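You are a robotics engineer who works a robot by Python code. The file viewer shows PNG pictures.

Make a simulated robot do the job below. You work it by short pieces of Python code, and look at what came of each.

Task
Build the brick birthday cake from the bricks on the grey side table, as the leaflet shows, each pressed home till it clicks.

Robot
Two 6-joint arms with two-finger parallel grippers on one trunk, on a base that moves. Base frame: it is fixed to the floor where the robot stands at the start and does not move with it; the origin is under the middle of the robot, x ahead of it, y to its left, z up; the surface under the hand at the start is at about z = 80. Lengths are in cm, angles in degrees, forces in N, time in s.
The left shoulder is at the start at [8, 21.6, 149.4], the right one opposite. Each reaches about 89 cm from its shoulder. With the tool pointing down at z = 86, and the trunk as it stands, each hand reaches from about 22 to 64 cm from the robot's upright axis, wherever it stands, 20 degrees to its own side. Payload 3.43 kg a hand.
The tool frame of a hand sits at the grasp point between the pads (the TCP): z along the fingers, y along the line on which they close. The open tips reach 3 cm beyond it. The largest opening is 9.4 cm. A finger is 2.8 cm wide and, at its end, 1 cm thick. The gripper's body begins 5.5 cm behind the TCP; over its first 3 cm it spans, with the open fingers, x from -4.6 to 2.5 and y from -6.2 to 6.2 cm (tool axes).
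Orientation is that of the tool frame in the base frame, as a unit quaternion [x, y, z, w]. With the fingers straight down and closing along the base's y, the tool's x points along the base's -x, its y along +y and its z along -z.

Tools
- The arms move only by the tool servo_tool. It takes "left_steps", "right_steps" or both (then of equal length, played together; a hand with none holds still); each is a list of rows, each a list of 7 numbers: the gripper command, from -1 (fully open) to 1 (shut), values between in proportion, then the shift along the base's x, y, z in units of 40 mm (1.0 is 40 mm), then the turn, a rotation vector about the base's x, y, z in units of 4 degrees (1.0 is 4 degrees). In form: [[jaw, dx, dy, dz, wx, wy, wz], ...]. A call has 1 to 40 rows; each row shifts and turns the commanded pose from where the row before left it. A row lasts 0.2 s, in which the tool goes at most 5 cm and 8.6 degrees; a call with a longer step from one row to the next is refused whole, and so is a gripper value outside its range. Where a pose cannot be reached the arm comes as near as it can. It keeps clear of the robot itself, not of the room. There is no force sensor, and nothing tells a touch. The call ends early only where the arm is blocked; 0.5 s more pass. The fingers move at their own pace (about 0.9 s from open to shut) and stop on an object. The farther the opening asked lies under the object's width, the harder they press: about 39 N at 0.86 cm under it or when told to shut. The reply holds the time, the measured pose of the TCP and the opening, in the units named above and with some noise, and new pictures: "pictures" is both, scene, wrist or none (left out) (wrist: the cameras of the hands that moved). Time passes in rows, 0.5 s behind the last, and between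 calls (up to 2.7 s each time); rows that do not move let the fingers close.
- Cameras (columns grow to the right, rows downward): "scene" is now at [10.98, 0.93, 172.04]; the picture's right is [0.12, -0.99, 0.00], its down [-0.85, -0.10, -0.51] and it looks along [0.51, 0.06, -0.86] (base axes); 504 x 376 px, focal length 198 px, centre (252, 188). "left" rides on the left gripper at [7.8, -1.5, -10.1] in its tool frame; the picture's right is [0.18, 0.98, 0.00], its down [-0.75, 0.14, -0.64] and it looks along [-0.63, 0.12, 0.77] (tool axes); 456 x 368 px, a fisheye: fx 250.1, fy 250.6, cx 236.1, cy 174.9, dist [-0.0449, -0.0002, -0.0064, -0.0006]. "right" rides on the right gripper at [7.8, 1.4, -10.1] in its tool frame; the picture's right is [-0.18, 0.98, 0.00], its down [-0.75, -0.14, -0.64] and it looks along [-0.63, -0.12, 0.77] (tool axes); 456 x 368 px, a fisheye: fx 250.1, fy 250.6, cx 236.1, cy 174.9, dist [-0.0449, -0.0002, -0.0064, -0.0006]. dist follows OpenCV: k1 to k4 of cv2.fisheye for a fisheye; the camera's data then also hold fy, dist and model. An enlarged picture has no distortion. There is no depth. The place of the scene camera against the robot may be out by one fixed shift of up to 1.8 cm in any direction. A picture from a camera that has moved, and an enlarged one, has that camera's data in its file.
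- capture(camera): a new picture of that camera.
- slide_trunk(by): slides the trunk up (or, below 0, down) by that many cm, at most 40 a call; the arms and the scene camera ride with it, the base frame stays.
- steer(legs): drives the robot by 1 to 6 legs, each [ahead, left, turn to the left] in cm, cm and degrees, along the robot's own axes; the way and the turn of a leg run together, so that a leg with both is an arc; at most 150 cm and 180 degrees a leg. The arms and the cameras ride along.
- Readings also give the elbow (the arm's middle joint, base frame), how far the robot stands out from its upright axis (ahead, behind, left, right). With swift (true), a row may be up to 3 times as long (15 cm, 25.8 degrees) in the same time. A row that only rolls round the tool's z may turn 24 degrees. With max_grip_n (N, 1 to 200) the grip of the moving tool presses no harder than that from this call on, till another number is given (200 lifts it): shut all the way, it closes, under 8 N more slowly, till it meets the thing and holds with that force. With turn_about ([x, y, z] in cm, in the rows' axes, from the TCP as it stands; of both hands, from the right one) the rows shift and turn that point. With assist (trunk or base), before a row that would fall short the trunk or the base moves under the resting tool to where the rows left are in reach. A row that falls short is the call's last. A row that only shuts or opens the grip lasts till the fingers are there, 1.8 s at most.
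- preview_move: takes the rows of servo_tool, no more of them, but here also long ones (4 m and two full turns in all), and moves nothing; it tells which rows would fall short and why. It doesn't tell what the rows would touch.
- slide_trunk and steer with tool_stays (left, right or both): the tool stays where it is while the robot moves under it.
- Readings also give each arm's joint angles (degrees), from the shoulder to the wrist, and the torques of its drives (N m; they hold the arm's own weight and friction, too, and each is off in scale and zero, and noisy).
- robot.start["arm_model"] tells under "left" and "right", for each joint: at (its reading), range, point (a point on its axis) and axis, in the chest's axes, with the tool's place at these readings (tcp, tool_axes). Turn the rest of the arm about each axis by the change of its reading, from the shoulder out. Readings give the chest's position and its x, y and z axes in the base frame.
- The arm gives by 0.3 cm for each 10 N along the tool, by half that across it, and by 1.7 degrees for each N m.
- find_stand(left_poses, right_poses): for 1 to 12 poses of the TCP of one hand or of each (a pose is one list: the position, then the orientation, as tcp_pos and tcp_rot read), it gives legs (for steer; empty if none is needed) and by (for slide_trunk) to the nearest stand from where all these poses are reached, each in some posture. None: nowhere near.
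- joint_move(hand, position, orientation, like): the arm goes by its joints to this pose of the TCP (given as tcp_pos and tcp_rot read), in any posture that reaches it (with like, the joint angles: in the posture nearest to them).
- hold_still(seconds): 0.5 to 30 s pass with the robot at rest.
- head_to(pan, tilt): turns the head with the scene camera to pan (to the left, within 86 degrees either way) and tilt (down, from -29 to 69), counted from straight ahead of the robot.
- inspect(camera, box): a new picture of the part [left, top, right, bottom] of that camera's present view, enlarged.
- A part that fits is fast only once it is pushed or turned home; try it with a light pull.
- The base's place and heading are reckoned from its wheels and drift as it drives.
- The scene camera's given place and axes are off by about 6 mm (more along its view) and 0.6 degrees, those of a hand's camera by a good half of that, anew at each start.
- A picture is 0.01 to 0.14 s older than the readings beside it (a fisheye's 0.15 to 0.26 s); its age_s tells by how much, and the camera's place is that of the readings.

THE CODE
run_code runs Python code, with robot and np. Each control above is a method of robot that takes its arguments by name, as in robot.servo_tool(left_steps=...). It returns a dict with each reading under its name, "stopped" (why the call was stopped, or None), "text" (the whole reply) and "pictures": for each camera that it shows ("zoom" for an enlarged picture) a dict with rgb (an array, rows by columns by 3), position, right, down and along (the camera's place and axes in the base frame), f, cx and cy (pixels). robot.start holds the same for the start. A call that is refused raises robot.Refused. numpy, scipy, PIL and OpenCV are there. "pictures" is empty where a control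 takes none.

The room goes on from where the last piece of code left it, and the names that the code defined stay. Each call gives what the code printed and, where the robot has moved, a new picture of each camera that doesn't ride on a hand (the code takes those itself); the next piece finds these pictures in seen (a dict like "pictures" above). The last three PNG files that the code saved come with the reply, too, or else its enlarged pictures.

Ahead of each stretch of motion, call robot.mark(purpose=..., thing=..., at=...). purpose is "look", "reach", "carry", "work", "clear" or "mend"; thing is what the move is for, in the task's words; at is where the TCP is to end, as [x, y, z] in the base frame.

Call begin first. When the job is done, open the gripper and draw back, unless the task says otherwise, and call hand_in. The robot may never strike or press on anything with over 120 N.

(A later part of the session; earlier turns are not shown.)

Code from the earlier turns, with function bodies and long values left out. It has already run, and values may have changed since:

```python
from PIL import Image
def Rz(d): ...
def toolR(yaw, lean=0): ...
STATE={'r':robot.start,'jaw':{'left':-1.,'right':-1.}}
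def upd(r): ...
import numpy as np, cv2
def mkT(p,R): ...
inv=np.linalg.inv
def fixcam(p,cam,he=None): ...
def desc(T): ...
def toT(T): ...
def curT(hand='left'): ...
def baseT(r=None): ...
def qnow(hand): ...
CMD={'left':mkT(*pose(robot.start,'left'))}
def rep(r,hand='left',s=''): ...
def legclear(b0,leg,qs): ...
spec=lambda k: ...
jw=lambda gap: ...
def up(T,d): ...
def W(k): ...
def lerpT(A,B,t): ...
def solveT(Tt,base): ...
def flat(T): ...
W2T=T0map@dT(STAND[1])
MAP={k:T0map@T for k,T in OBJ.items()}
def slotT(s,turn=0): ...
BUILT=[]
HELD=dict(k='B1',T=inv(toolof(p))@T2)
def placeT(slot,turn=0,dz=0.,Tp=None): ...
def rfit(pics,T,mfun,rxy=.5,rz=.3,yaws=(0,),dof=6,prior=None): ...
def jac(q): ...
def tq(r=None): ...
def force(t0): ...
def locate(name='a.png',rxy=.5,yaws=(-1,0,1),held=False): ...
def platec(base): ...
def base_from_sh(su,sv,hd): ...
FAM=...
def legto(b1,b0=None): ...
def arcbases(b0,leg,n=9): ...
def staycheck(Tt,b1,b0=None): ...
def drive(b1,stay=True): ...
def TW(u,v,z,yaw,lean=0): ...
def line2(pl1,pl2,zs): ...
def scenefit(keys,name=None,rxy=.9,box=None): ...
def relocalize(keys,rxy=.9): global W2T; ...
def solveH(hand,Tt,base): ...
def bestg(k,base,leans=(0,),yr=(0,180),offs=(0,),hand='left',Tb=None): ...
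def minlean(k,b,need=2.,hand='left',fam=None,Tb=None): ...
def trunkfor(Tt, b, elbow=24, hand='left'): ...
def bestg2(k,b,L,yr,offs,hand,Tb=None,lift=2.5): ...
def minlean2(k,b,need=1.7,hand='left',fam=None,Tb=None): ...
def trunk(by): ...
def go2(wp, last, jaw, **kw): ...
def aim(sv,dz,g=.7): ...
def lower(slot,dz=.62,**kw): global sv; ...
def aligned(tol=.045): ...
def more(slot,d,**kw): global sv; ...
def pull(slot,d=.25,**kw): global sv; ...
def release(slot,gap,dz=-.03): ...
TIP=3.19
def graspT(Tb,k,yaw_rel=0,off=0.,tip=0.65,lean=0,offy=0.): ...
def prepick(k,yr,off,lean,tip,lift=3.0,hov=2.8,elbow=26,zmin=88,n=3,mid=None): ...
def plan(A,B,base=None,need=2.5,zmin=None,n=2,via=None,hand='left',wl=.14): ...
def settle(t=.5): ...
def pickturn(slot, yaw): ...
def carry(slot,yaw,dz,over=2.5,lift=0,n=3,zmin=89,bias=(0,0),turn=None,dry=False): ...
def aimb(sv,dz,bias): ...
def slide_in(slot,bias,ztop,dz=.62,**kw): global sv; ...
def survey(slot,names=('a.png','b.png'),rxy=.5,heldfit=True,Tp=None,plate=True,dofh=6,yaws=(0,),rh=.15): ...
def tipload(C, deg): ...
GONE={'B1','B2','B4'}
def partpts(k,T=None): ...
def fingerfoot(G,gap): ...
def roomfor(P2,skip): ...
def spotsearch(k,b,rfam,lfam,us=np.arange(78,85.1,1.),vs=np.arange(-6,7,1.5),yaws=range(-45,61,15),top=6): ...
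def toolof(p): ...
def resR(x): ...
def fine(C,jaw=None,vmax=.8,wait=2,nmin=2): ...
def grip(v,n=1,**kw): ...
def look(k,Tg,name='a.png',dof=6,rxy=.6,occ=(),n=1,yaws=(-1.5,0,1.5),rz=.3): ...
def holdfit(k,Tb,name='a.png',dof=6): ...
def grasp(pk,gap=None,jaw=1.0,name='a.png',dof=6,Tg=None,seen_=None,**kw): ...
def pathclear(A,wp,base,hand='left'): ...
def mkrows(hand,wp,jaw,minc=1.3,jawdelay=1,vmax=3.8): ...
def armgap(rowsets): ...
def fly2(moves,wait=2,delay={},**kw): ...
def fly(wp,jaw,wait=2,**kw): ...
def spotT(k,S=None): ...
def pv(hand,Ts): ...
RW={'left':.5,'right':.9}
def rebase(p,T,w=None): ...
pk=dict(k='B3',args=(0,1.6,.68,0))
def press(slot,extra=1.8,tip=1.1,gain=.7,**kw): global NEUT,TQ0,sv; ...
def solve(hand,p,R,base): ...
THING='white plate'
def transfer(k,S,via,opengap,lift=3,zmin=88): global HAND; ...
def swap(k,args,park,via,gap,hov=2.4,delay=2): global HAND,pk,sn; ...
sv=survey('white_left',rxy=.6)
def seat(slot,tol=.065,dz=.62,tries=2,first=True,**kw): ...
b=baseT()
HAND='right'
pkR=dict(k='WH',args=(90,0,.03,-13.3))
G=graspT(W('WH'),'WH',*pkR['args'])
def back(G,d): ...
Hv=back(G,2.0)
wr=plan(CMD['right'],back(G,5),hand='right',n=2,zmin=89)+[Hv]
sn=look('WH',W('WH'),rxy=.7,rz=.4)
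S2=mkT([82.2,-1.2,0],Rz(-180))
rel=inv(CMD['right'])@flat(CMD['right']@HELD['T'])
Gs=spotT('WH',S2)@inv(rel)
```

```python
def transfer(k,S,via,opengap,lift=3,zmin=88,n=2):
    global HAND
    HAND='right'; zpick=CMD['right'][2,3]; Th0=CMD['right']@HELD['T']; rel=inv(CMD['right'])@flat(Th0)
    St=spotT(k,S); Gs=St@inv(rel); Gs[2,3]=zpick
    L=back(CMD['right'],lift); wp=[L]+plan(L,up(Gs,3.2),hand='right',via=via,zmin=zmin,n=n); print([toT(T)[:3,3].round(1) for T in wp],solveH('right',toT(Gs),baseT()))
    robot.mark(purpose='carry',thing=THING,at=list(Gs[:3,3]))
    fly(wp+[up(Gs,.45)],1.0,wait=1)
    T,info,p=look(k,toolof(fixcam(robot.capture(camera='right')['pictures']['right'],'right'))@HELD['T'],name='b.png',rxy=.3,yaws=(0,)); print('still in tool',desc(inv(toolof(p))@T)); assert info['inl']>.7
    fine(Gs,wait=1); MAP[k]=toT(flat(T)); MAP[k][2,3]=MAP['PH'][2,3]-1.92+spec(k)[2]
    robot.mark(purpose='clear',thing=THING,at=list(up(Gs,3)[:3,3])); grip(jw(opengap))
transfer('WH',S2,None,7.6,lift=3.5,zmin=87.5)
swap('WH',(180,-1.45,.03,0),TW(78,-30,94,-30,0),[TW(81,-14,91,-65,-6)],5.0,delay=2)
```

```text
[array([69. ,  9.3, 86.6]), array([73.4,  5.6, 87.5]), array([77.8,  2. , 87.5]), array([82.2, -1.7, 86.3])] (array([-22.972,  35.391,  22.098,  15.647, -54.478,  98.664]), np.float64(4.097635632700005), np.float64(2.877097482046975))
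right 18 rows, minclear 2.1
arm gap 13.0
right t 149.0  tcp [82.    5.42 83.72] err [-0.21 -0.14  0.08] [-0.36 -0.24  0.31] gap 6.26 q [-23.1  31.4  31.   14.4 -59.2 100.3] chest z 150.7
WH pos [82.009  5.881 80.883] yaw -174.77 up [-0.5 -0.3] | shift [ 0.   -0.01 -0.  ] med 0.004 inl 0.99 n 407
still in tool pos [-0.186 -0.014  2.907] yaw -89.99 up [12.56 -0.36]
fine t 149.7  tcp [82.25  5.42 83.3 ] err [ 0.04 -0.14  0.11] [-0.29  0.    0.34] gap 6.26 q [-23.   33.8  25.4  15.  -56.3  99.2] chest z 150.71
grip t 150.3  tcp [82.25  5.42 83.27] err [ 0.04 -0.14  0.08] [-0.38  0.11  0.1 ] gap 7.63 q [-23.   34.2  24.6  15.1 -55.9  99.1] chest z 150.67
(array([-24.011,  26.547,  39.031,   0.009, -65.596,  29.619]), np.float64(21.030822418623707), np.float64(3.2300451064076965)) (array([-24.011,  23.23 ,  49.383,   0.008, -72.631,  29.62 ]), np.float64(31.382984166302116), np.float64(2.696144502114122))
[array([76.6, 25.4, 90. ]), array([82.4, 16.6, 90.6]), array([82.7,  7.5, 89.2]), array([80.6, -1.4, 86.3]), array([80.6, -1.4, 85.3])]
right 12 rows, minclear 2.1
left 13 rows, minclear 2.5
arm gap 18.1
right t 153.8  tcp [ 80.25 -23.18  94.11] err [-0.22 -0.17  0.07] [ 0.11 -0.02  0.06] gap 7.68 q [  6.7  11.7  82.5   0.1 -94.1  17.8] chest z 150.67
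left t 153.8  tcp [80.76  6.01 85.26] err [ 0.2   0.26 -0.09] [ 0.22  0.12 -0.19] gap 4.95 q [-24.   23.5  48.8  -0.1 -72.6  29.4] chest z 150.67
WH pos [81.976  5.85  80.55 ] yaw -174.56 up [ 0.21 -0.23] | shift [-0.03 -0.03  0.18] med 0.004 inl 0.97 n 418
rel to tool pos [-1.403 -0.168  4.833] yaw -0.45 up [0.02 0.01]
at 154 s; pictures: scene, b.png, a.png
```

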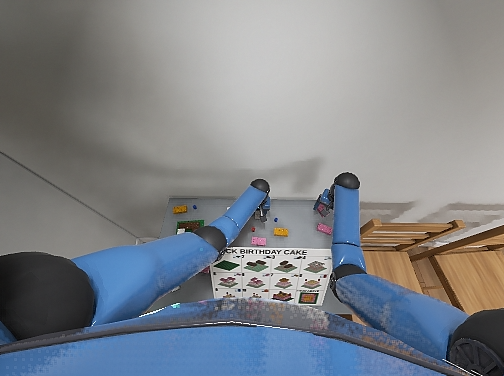

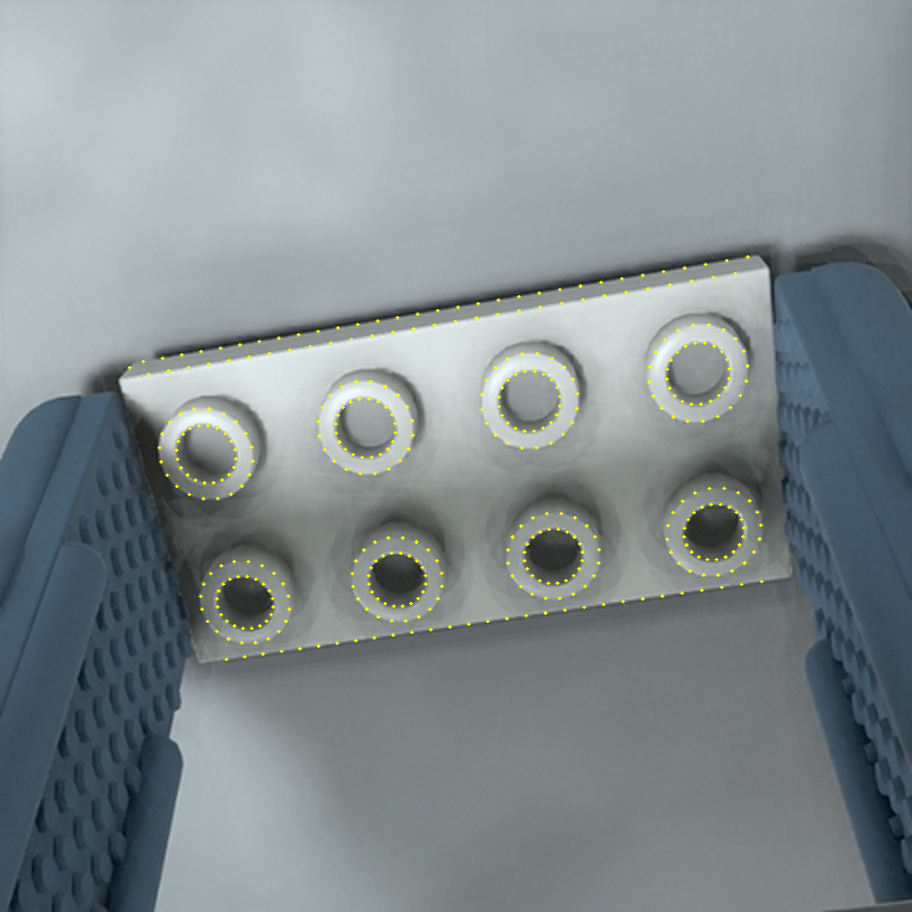

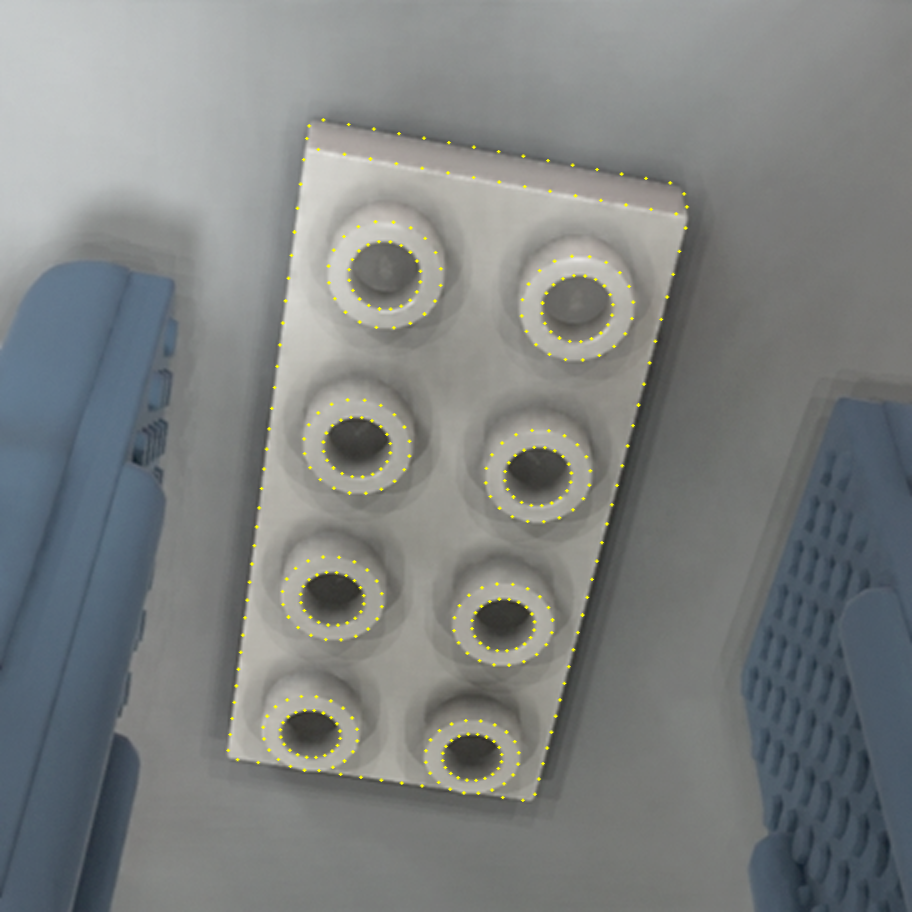

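```python
def rebase(p,T,w=None):
    # the part's pose in the frame of my commands
    Tt=toolof(p); F=lerpT(T,flat(T),RW[HAND] if w is None else w); D=flat(T)@inv(F); Tt=D@Tt
    C=CMD[HAND]; CMD[HAND]=mkT(C[:3,3],Tt[:3,:3]); Tb=flat(T); Tb[:3,3]+=C[:3,3]-Tt[:3,3]; return Tb
def setplate(Tp,slot=None,Tt=None):
    F=flat(Tp)
    if slot: F[:3,3]+=(Tp@slotT(slot))[:3,3]-(F@slotT(slot))[:3,3]; Tt=sv['Tt']
    if Tt is not None: F[:3,3]+=CMD['left'][:3,3]-Tt[:3,3]
    MAP['plate']=W2T@F
def inpic(T,Tt): T=T.copy(); T[:3,3]+=Tt[:3,3]-CMD[HAND][:3,3]; return T
def holdfit(k,Tb,name='a.png',dof=6):
    Tt=toolof(fixcam(robot.capture(camera=HAND)['pictures'][HAND],HAND))
    T2,info,p=look(k,inpic(Tb,Tt),name=name,rxy=.35,yaws=(0,),dof=dof); HELD.update(k=k,T=inv(toolof(p))@T2); print('in tool',desc(HELD['T']),'gap',STATE['r'][HAND+'_finger_gap'],'tips above underside %.2f'%(HELD['T'][2,3]+spec(k)[2]-TIP)); return T2
def release(slot,gap,dz=-.03):
    robot.mark(purpose='clear',thing=THING,at=list(up(NEUT,3)[:3,3]))
    jaw=STATE['jaw']['left']; d=(NEUT[2,3]+dz-CMD['left'][2,3])/4
    r=upd(robot.servo_tool(left_steps=[[jaw,0,0,d,0,0,0],[jaw,0,0,0,0,0,0],[jw(gap),0,0,0,0,0,0]])); CMD['left']=up(CMD['left'],d*4); STATE['jaw']['left']=jw(gap); rep(r,s='release')
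    BUILT.append(slot); Tp2,i2,p2=locate(rxy=.6); assert i2['inl']>.6; setplate(Tp2,Tt=toolof(p2))
CMD['left'][:3,3]+=[.15,.15,-.05]
pk['args']=(180,-1.5,.07,0)
grasp(pk,gap=4.6,seen_=sn,name=None)
assert abs(HELD['T'][0,3]+1.5)<.2
GONE.add('WH')
carry('white_right',5,.95,over=2.2,lift=2.8,zmin=90)
sv=survey('white_right',rxy=.6); setplate(sv['Tp'],'white_right')
```

```text
to go [-0.09 -0.18 -2.22]
fine t 154.7  tcp [80.56  5.78 83.11] err [-0.06  0.06  0.03] [ 0.12 -0.11  0.06] gap 4.54 q [-24.3  26.2  39.9  -0.3 -66.   30.3] chest z 150.69
grip t 155.9  tcp [80.59  5.77 83.12] err [-0.03  0.05  0.04] [ 0.12 -0.11  0.06] gap 3.04 q [-24.3  26.4  39.6  -0.3 -65.9  30.2] chest z 150.69
WH pos [82.194  5.832 80.324] yaw -174.55 up [-0.14 -0.28] | shift [0.07 0.03 0.02] med 0.004 inl 0.97 n 331
in tool pos [-1.56   0.009  2.612] yaw 0.01 up [-0.13  0.07] gap 3.04 tips above underside 0.06
path (13, np.float64(21.1), np.float64(2.5)) [array([80.6, -1.4, 85.8]), array([82.4,  6.7, 90.1]), array([81.9, 15.2, 93.1]), array([77.2, 22.1, 91.8]), array([71.6, 27.8, 88.7]), array([71.6, 27.8, 86.5])] tool at plate [ 0.03 -3.21  6.12]
left 13 rows, minclear 2.5
arm gap 18.1
left t 159.6  tcp [69.23 33.99 86.53] err [ 0.13 -0.    0.02] [ 0.29 -0.31 -0.  ] gap 3.04 q [ 15.8  -4.1  87.7  -0.2 -83.2  -5. ] chest z 150.65
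plate pos [68.185 37.197 80.389] yaw 10.27 up [ 0.05 -0.14] shift [-0.3   0.05 -0.  ] med 0.012 inl 0.80 n 1244
held in tool pos [-1.536  0.003  2.571] yaw -0.02 up [-0.26  0.15] med 0.005 inl 0.94
HELD vs slot pos [-0.202  0.056  1.025] yaw 0.17 up [ 0.12 -0.01] | corners [1.02 1.02 1.03 1.03] | track [-0.08  0.02  0.01]
at 160 s; pictures: scene, a.png, b.png
```

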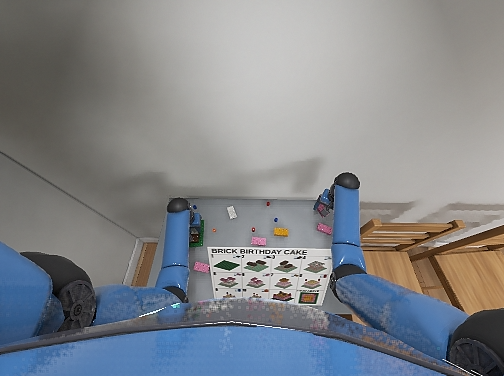

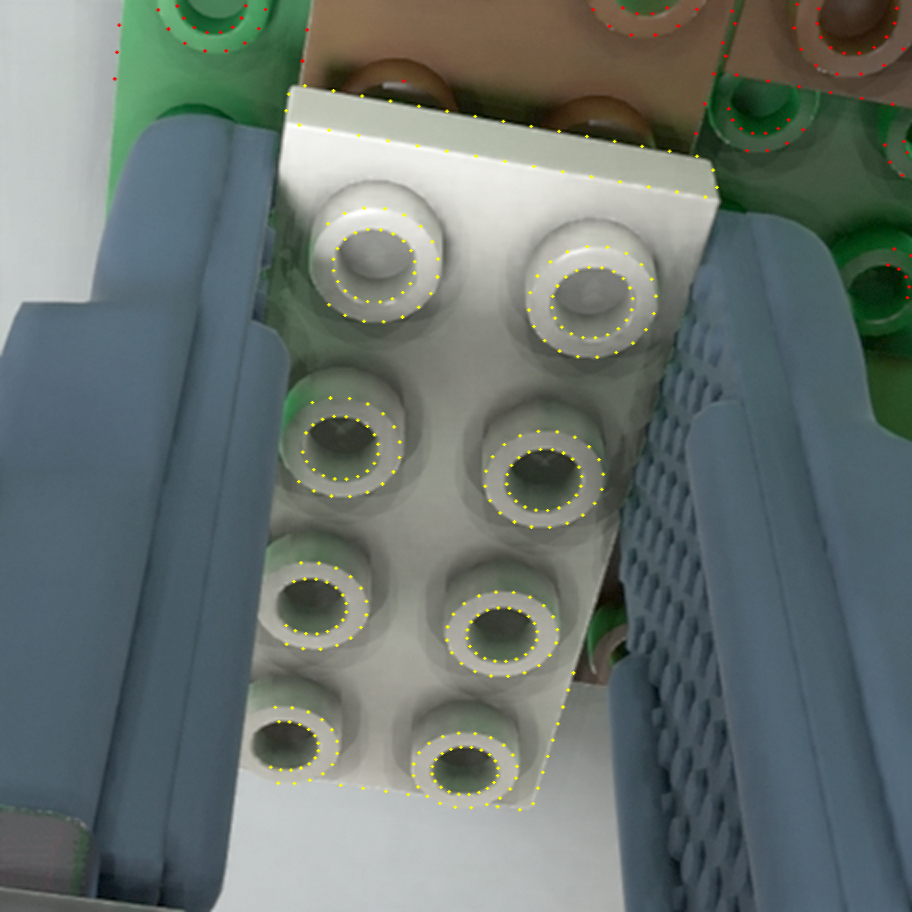

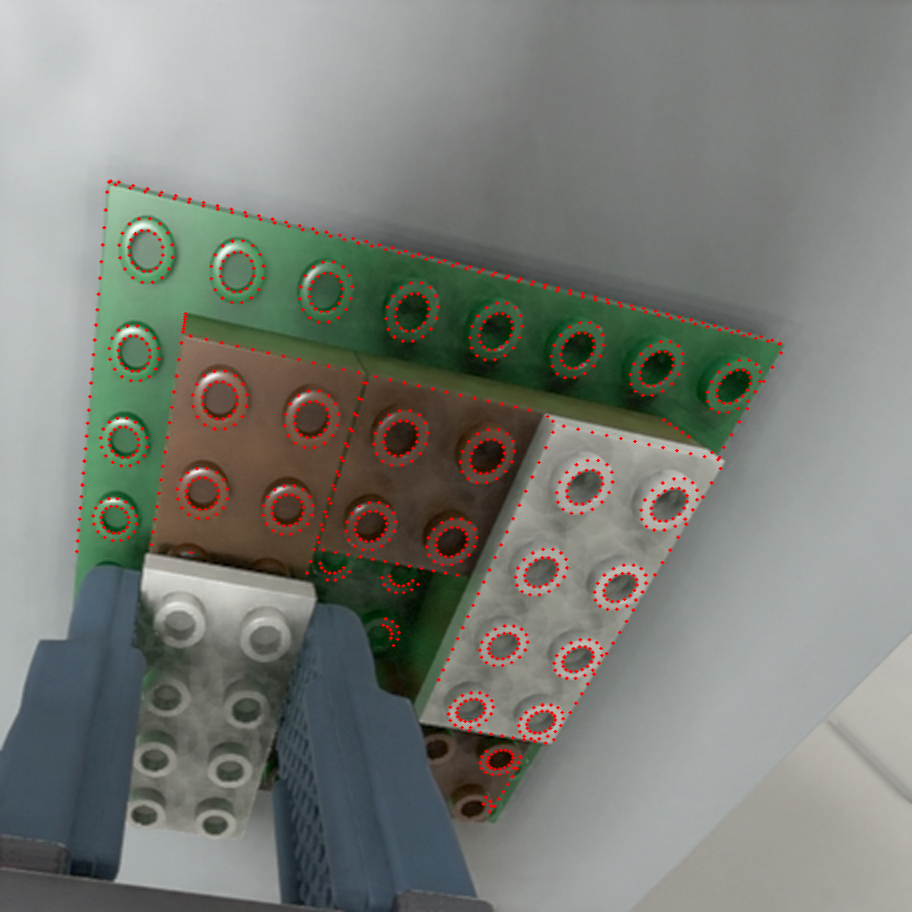

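```python
seat('white_right',extra=1.8,tol=.07,gain=.5)
```

```text
fine t 160.5  tcp [68.91 33.91 86.11] err [ 0.02 -0.11 -0.  ] [ 0.3  -0.4   0.17] gap 3.04 q [ 15.9  -4.3  87.1  -0.1 -82.4  -5. ] chest z 150.65
plate pos [68.305 37.071 80.388] yaw 10.36 up [-0.05 -0.14] shift [ 0.04 -0.1   0.02] med 0.011 inl 0.82 n 1236
held in tool pos [-1.536  0.003  2.571] yaw -0.02 up [-0.25  0.11] med 0.005 inl 0.94
HELD vs slot pos [0.118 0.012 0.646] yaw 0.19 up [0.12 0.02] | corners [0.64 0.64 0.65 0.65] | track [-0.08 -0.15  0.04]
stud errors [0.118 0.116]
fine t 161.4  tcp [69.12 34.03 86.06] err [ 0.12 -0.03 -0.03] [ 0.32 -0.36 -0.22] gap 3.04 q [ 16.   -4.   86.7  -0.2 -82.3  -5.7] chest z 150.65
plate pos [68.415 36.954 80.452] yaw 10.35 up [ 0.04 -0.08] shift [ 0.03 -0.26  0.11] med 0.011 inl 0.81 n 1232
held in tool pos [-1.539  0.004  2.575] yaw -0.02 up [-0.23  0.12] med 0.005 inl 0.95
HELD vs slot pos [-0.099 -0.054  0.528] yaw -0.40 up [ 0.18 -0.03] | corners [0.52 0.52 0.54 0.54] | track [ 0.12 -0.18  0.01]
stud errors [0.124 0.108]
fine t 162.3  tcp [69.09 34.03 86.11] err [ 0.17  0.05 -0.07] [ 0.05 -0.06 -0.05] gap 3.04 q [ 15.8  -3.8  86.8  -0.2 -83.   -5. ] chest z 150.65
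plate pos [68.386 37.074 80.602] yaw 10.36 up [-0.09 -0.07] shift [ 0.09 -0.05  0.17] med 0.011 inl 0.82 n 1241
held in tool pos [-1.536  0.003  2.571] yaw -0.05 up [-0.28  0.11] med 0.005 inl 0.95
HELD vs slot pos [0.022 0.024 0.604] yaw 0.19 up [-0.44  0.04] | corners [0.63 0.63 0.58 0.58] | track [ 0.08 -0.08  0.16]
not aligned
at 162 s; pictures: scene, a.png
```

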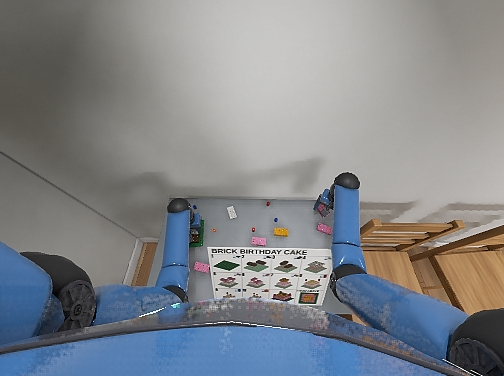

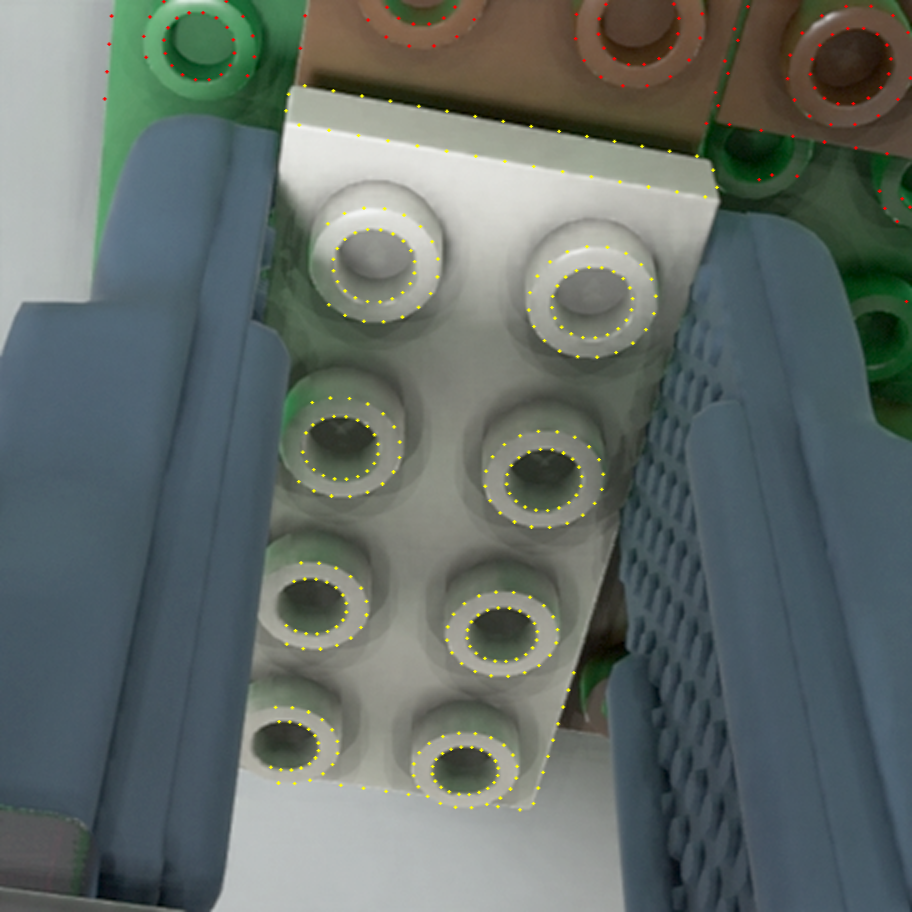

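```python
def seat(slot,tol=.07,dz=.62,**kw):
    sk={k:kw[k] for k in('dofh','heldfit') if k in kw}
    for i in range(2):
        if aligned(tol): press(slot,**kw); return True
        if i==0: lower(slot,dz=dz,**sk)
    print('not aligned'); return False
def lower(slot,dz=.62,g=.6,**kw):
    global sv
    C=lerpT(CMD['left'],aim(sv,sv['rel'][2,3]),g); fine(up(C,dz-sv['rel'][2,3])); sv=survey(slot,names=('a.png',),rxy=.35,**kw); assert sv['ok']; setplate(sv['Tp'],slot)
seat('white_right',extra=1.8,gain=0)
```

```text
stud errors [0.042 0.031]
fine t 164.0  tcp [69.09 33.98 85.63] err [ 0.11 -0.01  1.85] [ 0.48 -1.12 -0.05] gap 3.04 q [ 15.9  -2.8  84.   -0.3 -81.5  -5.1] chest z 150.65
force [ 10.4  -1.  -46.2]
plate pos [68.335 36.992 80.477] yaw 10.32 up [ 0.16 -0.05] shift [ 0.04 -0.16  0.03] med 0.011 inl 0.83 n 1221
held in tool pos [-1.538  0.006  2.566] yaw -0.07 up [-0.14  0.23] med 0.004 inl 0.96
HELD vs slot pos [ 0.011 -0.008  0.039] yaw 0.16 up [0.03 0.07] | corners [0.04 0.04 0.04 0.04] | track [-0.02 -0.15  1.86]
at 164 s; pictures: scene, a.png
```

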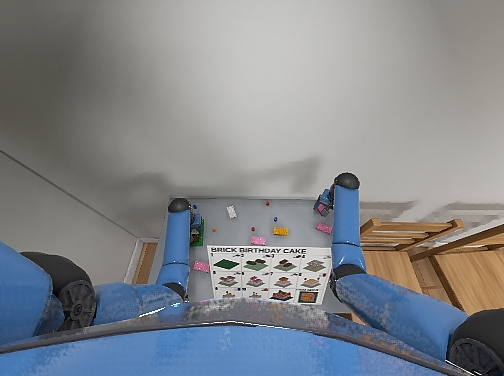

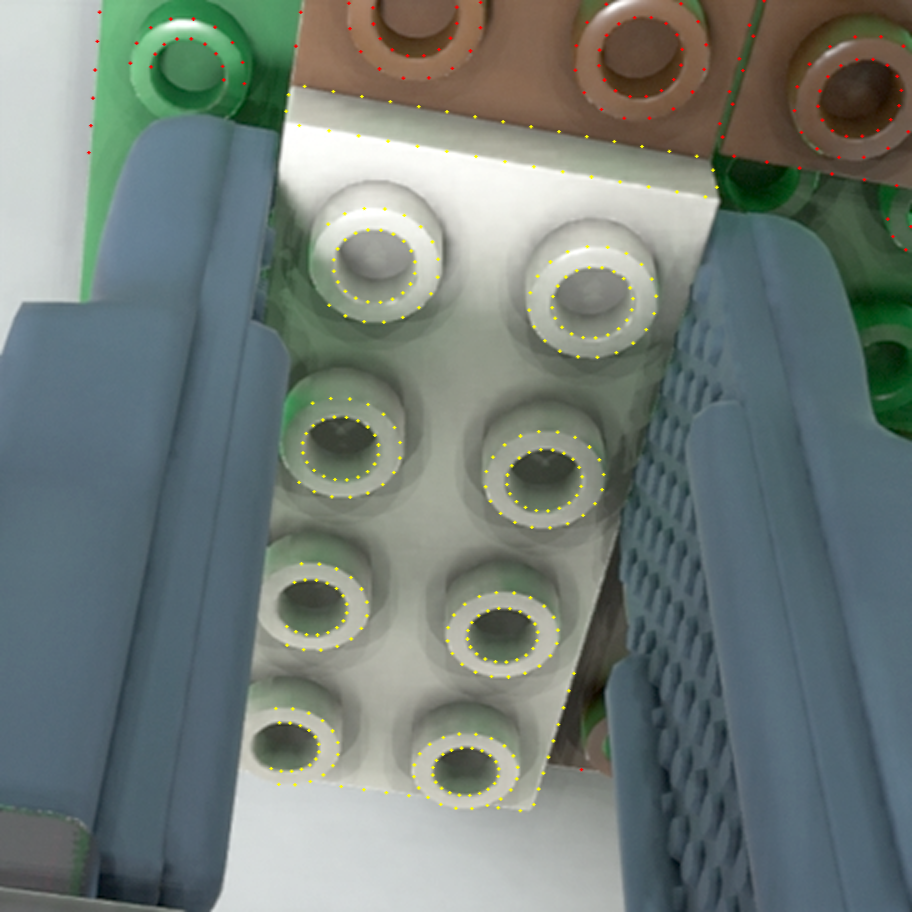

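```python
pull('white_right'); assert abs(sv['rel'][2,3])<.06
release('white_right',4.2)
for b1 in([22.5,.3,-1.5,150.65],[21.5,.3,-1.5,150.65],[20.5,.3,-1.5,150.65]):
    print(b1)
    for k,yr,off in(('WL',0,1.6),('WB',0,-1.6),('PL',0,0),('PL',180,0),('PL',90,0),('PL',270,0),('fL',0,0)):
        G=graspT(MAP[k],k,yr,off,.1,0); tz=trunkfor(G,b1); o=[solveH('left',T,b1[:3]+[tz]) for T in(G,up(G,2.5))]; print('  ',k,yr,round(tz,1),[(round(x[1],1),round(x[2],1)) for x in o])
    for s in('white_far','white_near','pink_far'):
        T=MAP['plate']@slotT(s); print('  ',s,trunkfor(mkT(T[:3,3]+[0,0,2.5],toolR(95)),b1,elbow=30))
    print('  ride',legclear(baseT(),legto(b1),{'left':qnow('left'),'right':qnow('right')})[0])
```

```text
fine t 165.3  tcp [68.97 33.87 85.9 ] err [ 0.05 -0.11  0.07] [ 0.27  0.08 -0.05] gap 3.04 q [ 15.8  -3.8  86.1  -0.3 -82.4  -5. ] chest z 150.59
force [-0.2  0.4 -2.2]
plate pos [68.305 36.997 80.645] yaw 10.38 up [0.05 0.04] shift [ 0.01 -0.16  0.2 ] med 0.012 inl 0.84 n 1228
held in tool pos [-1.536  0.006  2.55 ] yaw -0.10 up [0.15 0.11] med 0.004 inl 0.97
HELD vs slot pos [ 0.012 -0.009  0.047] yaw 0.15 up [0.06 0.14] | corners [0.04 0.05 0.05 0.05] | track [ 0.02 -0.12 -0.02]
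release t 166.7  tcp [68.97 34.05 85.6 ] err [0.05 0.07 0.05] [ 0.27  0.08 -0.05] gap 4.19 q [ 15.8  -3.7  85.6  -0.3 -82.   -5. ] chest z 150.6
plate pos [68.335 37.066 80.389] yaw 10.34 up [-0.13 -0.11] shift [ 0.04 -0.09 -0.06] med 0.012 inl 0.81 n 1386
[22.5, 0.3, -1.5, 150.65]
   WL 0 150.7 [(np.float64(4.3), np.float64(12.3)), (np.float64(3.0), np.float64(12.8))]
   WB 0 148.9 [(np.float64(6.0), np.float64(3.7)), (np.float64(22.2), np.float64(2.4))]
   PL 0 150.7 [(np.float64(32.9), np.float64(2.5)), (np.float64(31.6), np.float64(2.6))]
   PL 180 150.7 [(np.float64(32.9), np.float64(1.4)), (np.float64(31.6), np.float64(0.2))]
   PL 90 150.7 [(np.float64(32.9), np.float64(2.5)), (np.float64(31.6), np.float64(2.5))]
   PL 270 150.7 [(np.float64(7.2), np.float64(2.5)), (np.float64(7.2), np.float64(2.3))]
   fL 0 150.7 [(np.float64(4.9), np.float64(16.8)), (np.float64(3.7), np.float64(17.3))]
   white_far 150.65
   white_near 150.65
   pink_far 150.65
  ride [5.011 2.076 5.667]
[21.5, 0.3, -1.5, 150.65]
   WL 0 150.7 [(np.float64(6.0), np.float64(12.3)), (np.float64(4.7), np.float64(12.8))]
   WB 0 147.8 [(np.float64(6.0), np.float64(3.5)), (np.float64(21.9), np.float64(2.0))]
   PL 0 150.7 [(np.float64(34.4), np.float64(2.5)), (np.float64(33.2), np.float64(2.6))]
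   PL 180 150.7 [(np.float64(34.4), np.float64(1.4)), (np.float64(33.2), np.float64(0.2))]
   PL 90 150.7 [(np.float64(34.4), np.float64(2.5)), (np.float64(33.2), np.float64(2.5))]
   PL 270 150.7 [(np.float64(7.1), np.float64(2.5)), (np.float64(7.1), np.float64(2.3))]
   fL 0 150.7 [(np.float64(6.3), np.float64(17.1)), (np.float64(5.0), np.float64(17.6))]
   white_far 150.65
   white_near 150.65
   pink_far 150.65
  ride [5.011 2.076 5.667]
[20.5, 0.3, -1.5, 150.65]
   WL 0 150.7 [(np.float64(7.6), np.float64(12.3)), (np.float64(6.4), np.float64(12.8))]
   WB 0 146.6 [(np.float64(6.0), np.float64(3.0)), (np.float64(21.6), np.float64(1.6))]
   PL 0 150.7 [(np.float64(35.9), np.float64(2.5)), (np.float64(33.7), np.float64(2.6))]
   PL 180 150.7 [(np.float64(35.9), np.float64(1.4)), (np.float64(33.7), np.float64(0.2))]
   PL 90 150.7 [(np.float64(35.9), np.float64(2.5)), (np.float64(33.7), np.float64(2.5))]
   PL 270 150.7 [(np.float64(7.0), np.float64(2.5)), (np.float64(7.0), np.float64(2.3))]
   fL 0 150.7 [(np.float64(7.6), np.float64(17.3)), (np.float64(6.4), np.float64(17.8))]
   white_far 150.65
   white_near 150.65
   pink_far 150.65
  ride [5.011 2.076 5.667]
at 167 s; pictures: scene, a.png
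```

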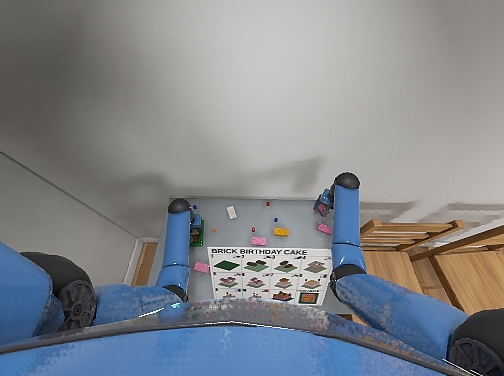

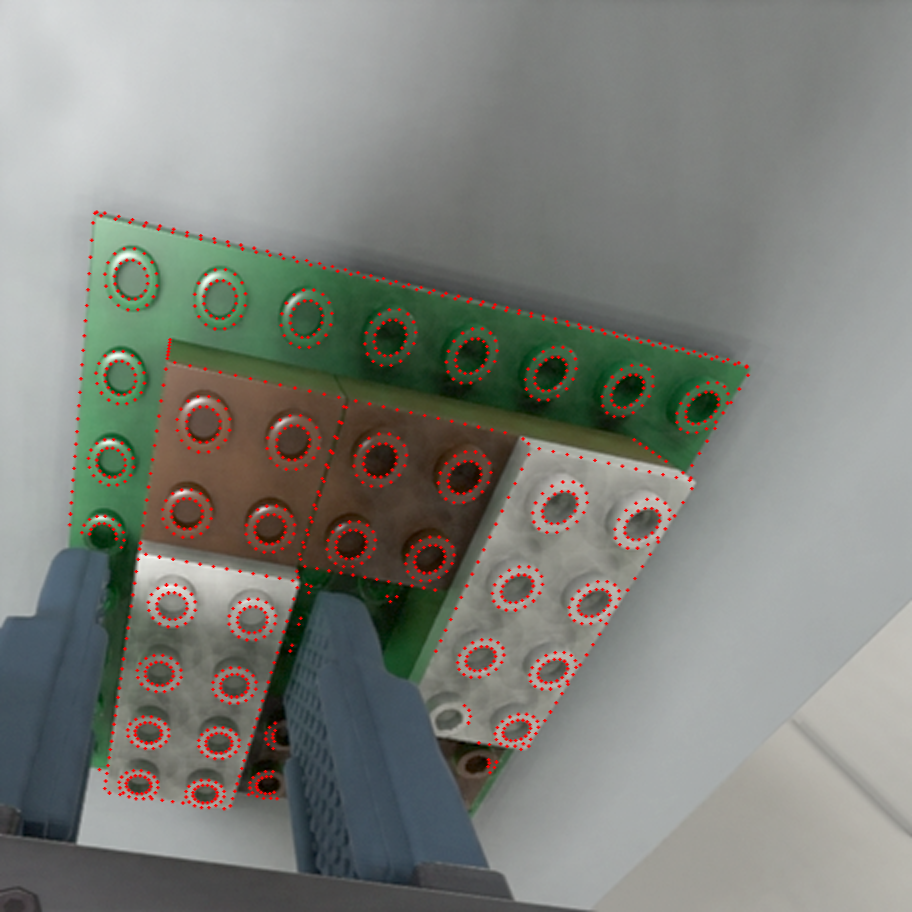

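```python
def ride(b1):
    b0=baseT(); leg=legto(b1); c=legclear(b0,leg,{'left':qnow('left'),'right':qnow('right')})[0]; print('leg',np.round(leg,1),'clear',c); assert c[:2].min()>1.5
    def chest(r): return mkT(r['chest position'],Rz(np.degrees(np.arctan2(r['chest axes'][0][1],r['chest axes'][0][0]))))
    A=chest(STATE['r']); r=upd(robot.steer(legs=[leg])); print(r['time'],r['stopped'],np.round(baseT(),2)); D=chest(r)@inv(A); D[2,3]=0
    for hd_ in CMD: CMD[hd_]=D@CMD[hd_]; print(hd_,'cmd-meas',(CMD[hd_][:3,3]-curT(hd_)[:3,3]).round(2))
    return r
robot.mark(purpose='reach',thing=THING,at=list(W('WL')[:3,3]))
fly([up(CMD['left'],3.5)],jw(4.2),wait=0)
r=ride([23.1,.3,-1.5,150.6])
```

```text
left 3 rows, minclear 5.2
arm gap 31.1
left t 167.6  tcp [69.12 33.98 89.16] err [0.2  0.   0.11] [ 0.27  0.08 -0.05] gap 4.19 q [ 15.8  -4.8  93.2  -0.3 -88.5  -5. ] chest z 150.75
leg [-6.8 -1.1  3.9] clear [5.381 2.203 5.82 ]
169.2 None [ 22.31   0.43  -1.59 150.62]
left cmd-meas [-0.56  0.14 -0.36]
right cmd-meas [-0.06  0.32 -0.26]
at 169 s; pictures: scene
```

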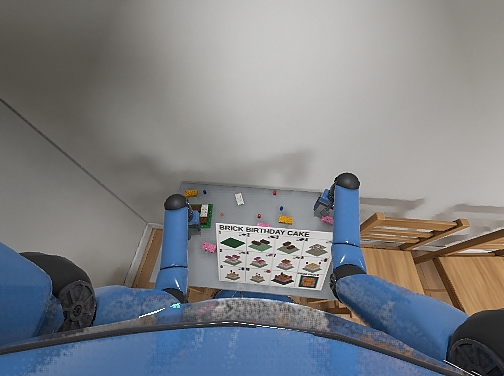

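```python
settle()
def resync():
    for hd_ in CMD:
        f=fixcam(robot.capture(camera=hd_)['pictures'][hd_],hd_); T=lerpT(curT(hd_),toolof(f),.5); print(hd_,'cmd-meas',(CMD[hd_][:3,3]-T[:3,3]).round(2)); CMD[hd_]=lerpT(CMD[hd_],T,.8)
resync()
relocalize(['WB','PL','WL','OH','bH'])
print(toT(CMD['left'])[:3,3],baseT())
pk=dict(k='WL',args=(0,1.6,.07,0)); G=graspT(W('WL'),'WL',*pk['args']); print(solveT(toT(G),baseT()),solveT(toT(up(G,2.3)),baseT()))
wl=plan(CMD['left'],up(G,3.8),n=1,zmin=87.5)+[up(G,2.3)]; print([toT(T)[:3,3].round(1) for T in wl])
fly(wl,jw(5.0),jawdelay=0)
sn=look('WL',W('WL'),rxy=.7); print('rel to tool',desc(inv(toolof(sn[2]))@sn[0]))
```

```text
left cmd-meas [-0.76  0.13 -0.19]
right cmd-meas [-0.52  0.21 -0.12]
WB shift [-0.03 -0.15  0.  ] dyaw -0.14 med 0.022
PL shift [-0.   -0.09  0.  ] dyaw -0.09 med 0.017
WL shift [-0.56 -0.91  0.  ] dyaw -1.38 med 0.073
OH shift [-0.11 -0.15  0.  ] dyaw -0.20 med 0.021
bH shift [-0.11 -0.2   0.  ] dyaw 0.00 med 0.018
resid 0.41 base [ 22.96   1.12  -2.12 150.6 ]
[62.944 30.089 89.163] [np.float64(22.95624658795789), np.float64(1.1218603604405595), np.float64(-2.1186467980544292), np.float64(150.60051249766565)]
(array([ 32.435, -16.156,  92.017,  -0.003, -75.883,  -8.377]), np.float64(2.8159157076297845), np.float64(12.31739811263619)) (array([ 32.435, -17.328,  97.276,  -0.003, -79.971,  -8.377]), np.float64(1.6440225798953065), np.float64(12.769443682822992))
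[array([60.6, 30.8, 87.5]), array([51.9, 34.2, 86.7]), array([51.9, 34.2, 85.2])]
left 6 rows, minclear 8.8
arm gap 30.5
Traceback (most recent call last):
  File "code104", line 11, in <module>
    fly(wl,jw(5.0),jawdelay=0)
    ~~~^^^^^^^^^^^^^^^^^^^^^^^
  File "code76", line 56, in fly
    def fly(wp,jaw,wait=2,**kw): return fly2({HAND:(wp,jaw)},wait,**kw)
                                        ~~~~^^^^^^^^^^^^^^^^^^^^^^^^^^^
  File "code76", line 52, in fly2
    a={hd_+'_steps':x for hd_,x in rs.items()}; pv=robot.preview_move(**a)['text']; assert pv.count('every row')>=1 and 'short' not in pv,pv
                                                                                           ^^^^^^^^^^^^^^^^^^^^^^^^^^^^^^^^^^^^^^^^^^^^^^
AssertionError: left hand would fall short: row 5, 6 (row 5: the arm would meet the robot's body; short by 0.4 cm and 0.0 degrees; no clear posture reaches the last pose from here; it does with the base 0.0 cm ahead and 10.0 to the left; it does with the tool turned by [-14.0, 5.0, 0.0] degrees about the base axes; with assist the robot looks for a place from which the rows are in reach)
at 170 s; pictures: scene, 549_zoom.png, 550_zoom.png, 551_zoom.png
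```

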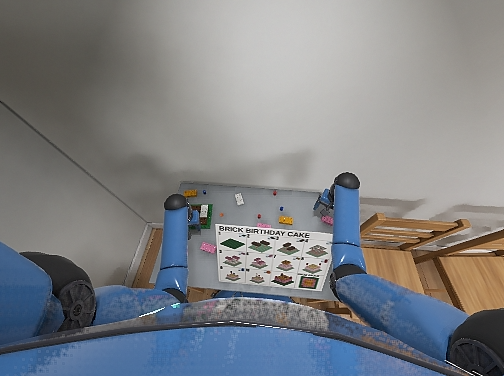

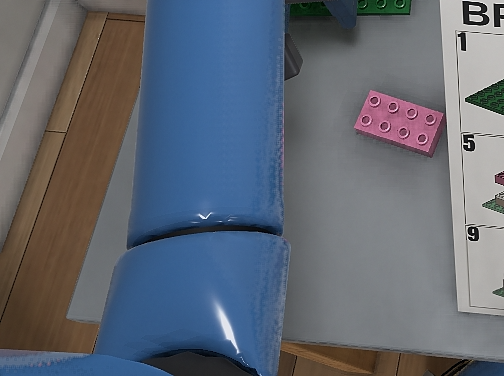

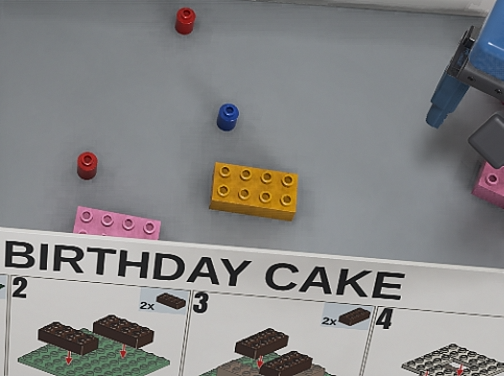

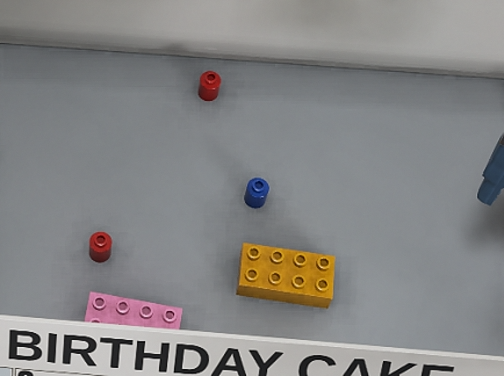

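```python
import inspect as _i
relocalize(['WB','PL','OH','bH'])
p=robot.capture(camera='scene')['pictures']['scene']
Image.fromarray(p['rgb']).resize((1008,752),Image.LANCZOS).save('a.png')
p=robot.capture(camera='left')['pictures']['left']
Image.fromarray(p['rgb']).resize((912,736),Image.LANCZOS).save('b.png')
print(desc(CMD['left']), desc(CMD['right']))
for k in MAP: print(k, desc(MAP[k]), k in GONE)
print(FAM)
```

```text
WB shift [0.17 0.01 0.  ] dyaw -0.66 med 0.023
PL shift [0.27 0.33 0.  ] dyaw -0.60 med 0.015
OH shift [-0.14  0.09  0.  ] dyaw -0.70 med 0.018
bH shift [-0.1  -0.02  0.  ] dyaw 0.00 med 0.017
resid 0.03 base [ 22.93   0.41  -1.4  150.6 ]
pos [59.9   35.184 89.203] yaw -165.76 up [-0.17  0.24] pos [ 74.983 -20.98   94.132] yaw 158.77 up [0.1  0.02]
B1 pos [80.083  1.777 81.606] yaw 42.62 up [0. 0.] True
B2 pos [ 83.739 -15.756  81.606] yaw -2.52 up [0. 0.] True
B3 pos [79.834 -2.871 81.606] yaw 15.01 up [0. 0.] True
B4 pos [ 73.556 -22.238  81.606] yaw -40.96 up [0. 0.] True
OH pos [ 72.124 -11.833  81.606] yaw -94.44 up [0. 0.] False
PA pos [ 83.725 -32.977  81.606] yaw 24.73 up [0. 0.] False
PB pos [ 73.932 -32.402  81.606] yaw -113.23 up [0. 0.] False
PH pos [67.566 -1.423 81.606] yaw -96.29 up [0. 0.] False
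PL pos [56.059 22.761 81.606] yaw -102.64 up [0. 0.] False
WB pos [82.141 11.916 80.326] yaw 20.85 up [0. 0.] False
WH pos [82.043 -1.356 80.326] yaw -179.75 up [0. 0.] True
WL pos [50.408 33.565 80.326] yaw 21.94 up [0. 0.] False
WR pos [80.481 -0.132 80.326] yaw 2.05 up [0. 0.] True
bH pos [78.267 -9.808 81.606] yaw -4.87 up [0. 0.] False
bL pos [84.436 30.571 81.606] yaw -5.58 up [0. 0.] False
fH pos [72.822 19.645 80.326] yaw -35.75 up [0. 0.] False
plate pos [71.086 30.975 80.301] yaw 5.35 up [0. 0.] False
rB pos [86.821 -6.225 81.606] yaw -3.80 up [0. 0.] False
rH pos [73.177  1.098 81.606] yaw -5.54 up [0. 0.] False
OL pos [83.    37.5   81.606] yaw 97.00 up [0. 0.] False
fL pos [50.7   40.    80.326] yaw 0.00 up [0. 0.] False
{'B2': ((0, 180), (0,)), 'B4': ((0, 180), (1.6, -1.6)), 'B3': ((0, 180), (1.6, -1.6)), 'WB': ((0, 180), (1.6, -1.6)), 'WL': ((0, 180), (1.6, -1.6)), 'WH': ((0, 180), (1.6, -1.6)), 'WR': ((0, 180), (1.6, -1.6)), 'PH': ((0, 180, 90, 270), (0,)), 'PL': ((0, 180, 90, 270), (0,)), 'PA': ((0, 180), (1.6, -1.6)), 'PB': ((0, 180), (1.6, -1.6)), 'OL': ((0, 180, 90, 270), (0,)), 'OH': ((0, 180, 90, 270), (0,)), 'rH': ((0, 45, 90, 135, 180, 225, 270, 315), (0,)), 'rB': ((0, 45, 90, 135, 180, 225, 270, 315), (0,)), 'bH': ((0, 45, 90, 135, 180, 225, 270, 315), (0,)), 'bL': ((0, 45, 90, 135, 180, 225, 270, 315), (0,)), 'fH': ((0, 45, 90, 135, 180, 225, 270, 315), (0,)), 'fL': ((0, 45, 90, 135, 180, 225, 270, 315), (0,))}
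at 170 s; pictures: a.png, b.png
```

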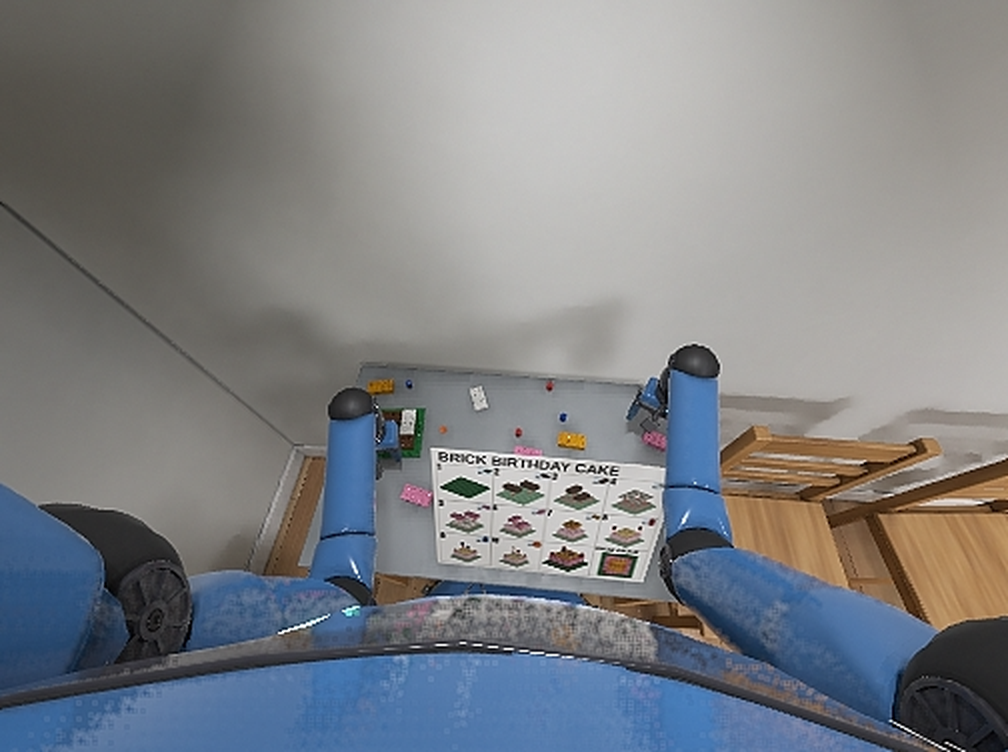

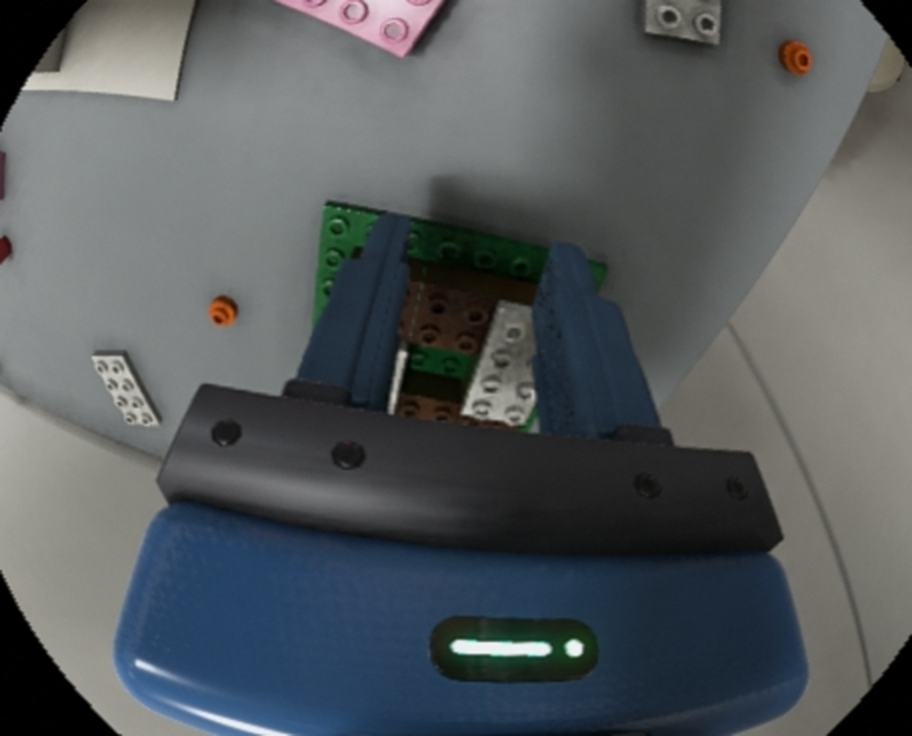

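```python
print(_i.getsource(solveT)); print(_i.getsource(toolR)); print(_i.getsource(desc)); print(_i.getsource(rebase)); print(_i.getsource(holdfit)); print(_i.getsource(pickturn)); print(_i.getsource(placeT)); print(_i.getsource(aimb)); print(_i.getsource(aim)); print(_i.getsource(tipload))
b=baseT()
for off in(1.6,-1.6):
  for lean in(0,-3,-5,3):
    G=graspT(W('WL'),'WL',0,off,.07,lean)
    print(off,lean,solveT(toT(G),b), solveT(toT(up(G,2.3)),b)[0], pv('left',[up(G,2.3),G])[:200])
```

```text
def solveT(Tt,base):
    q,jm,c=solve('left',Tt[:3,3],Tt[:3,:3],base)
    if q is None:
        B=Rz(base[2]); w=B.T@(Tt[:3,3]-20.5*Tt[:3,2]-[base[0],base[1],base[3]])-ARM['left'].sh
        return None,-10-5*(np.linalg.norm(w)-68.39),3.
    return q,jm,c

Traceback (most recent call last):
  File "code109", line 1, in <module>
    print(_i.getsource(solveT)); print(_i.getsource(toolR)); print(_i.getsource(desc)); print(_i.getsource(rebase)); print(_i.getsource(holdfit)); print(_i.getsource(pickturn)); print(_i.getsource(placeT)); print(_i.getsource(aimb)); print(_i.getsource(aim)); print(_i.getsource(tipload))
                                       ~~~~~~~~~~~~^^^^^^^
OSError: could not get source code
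at 170 s; pictures: none, as the robot has not moved
```

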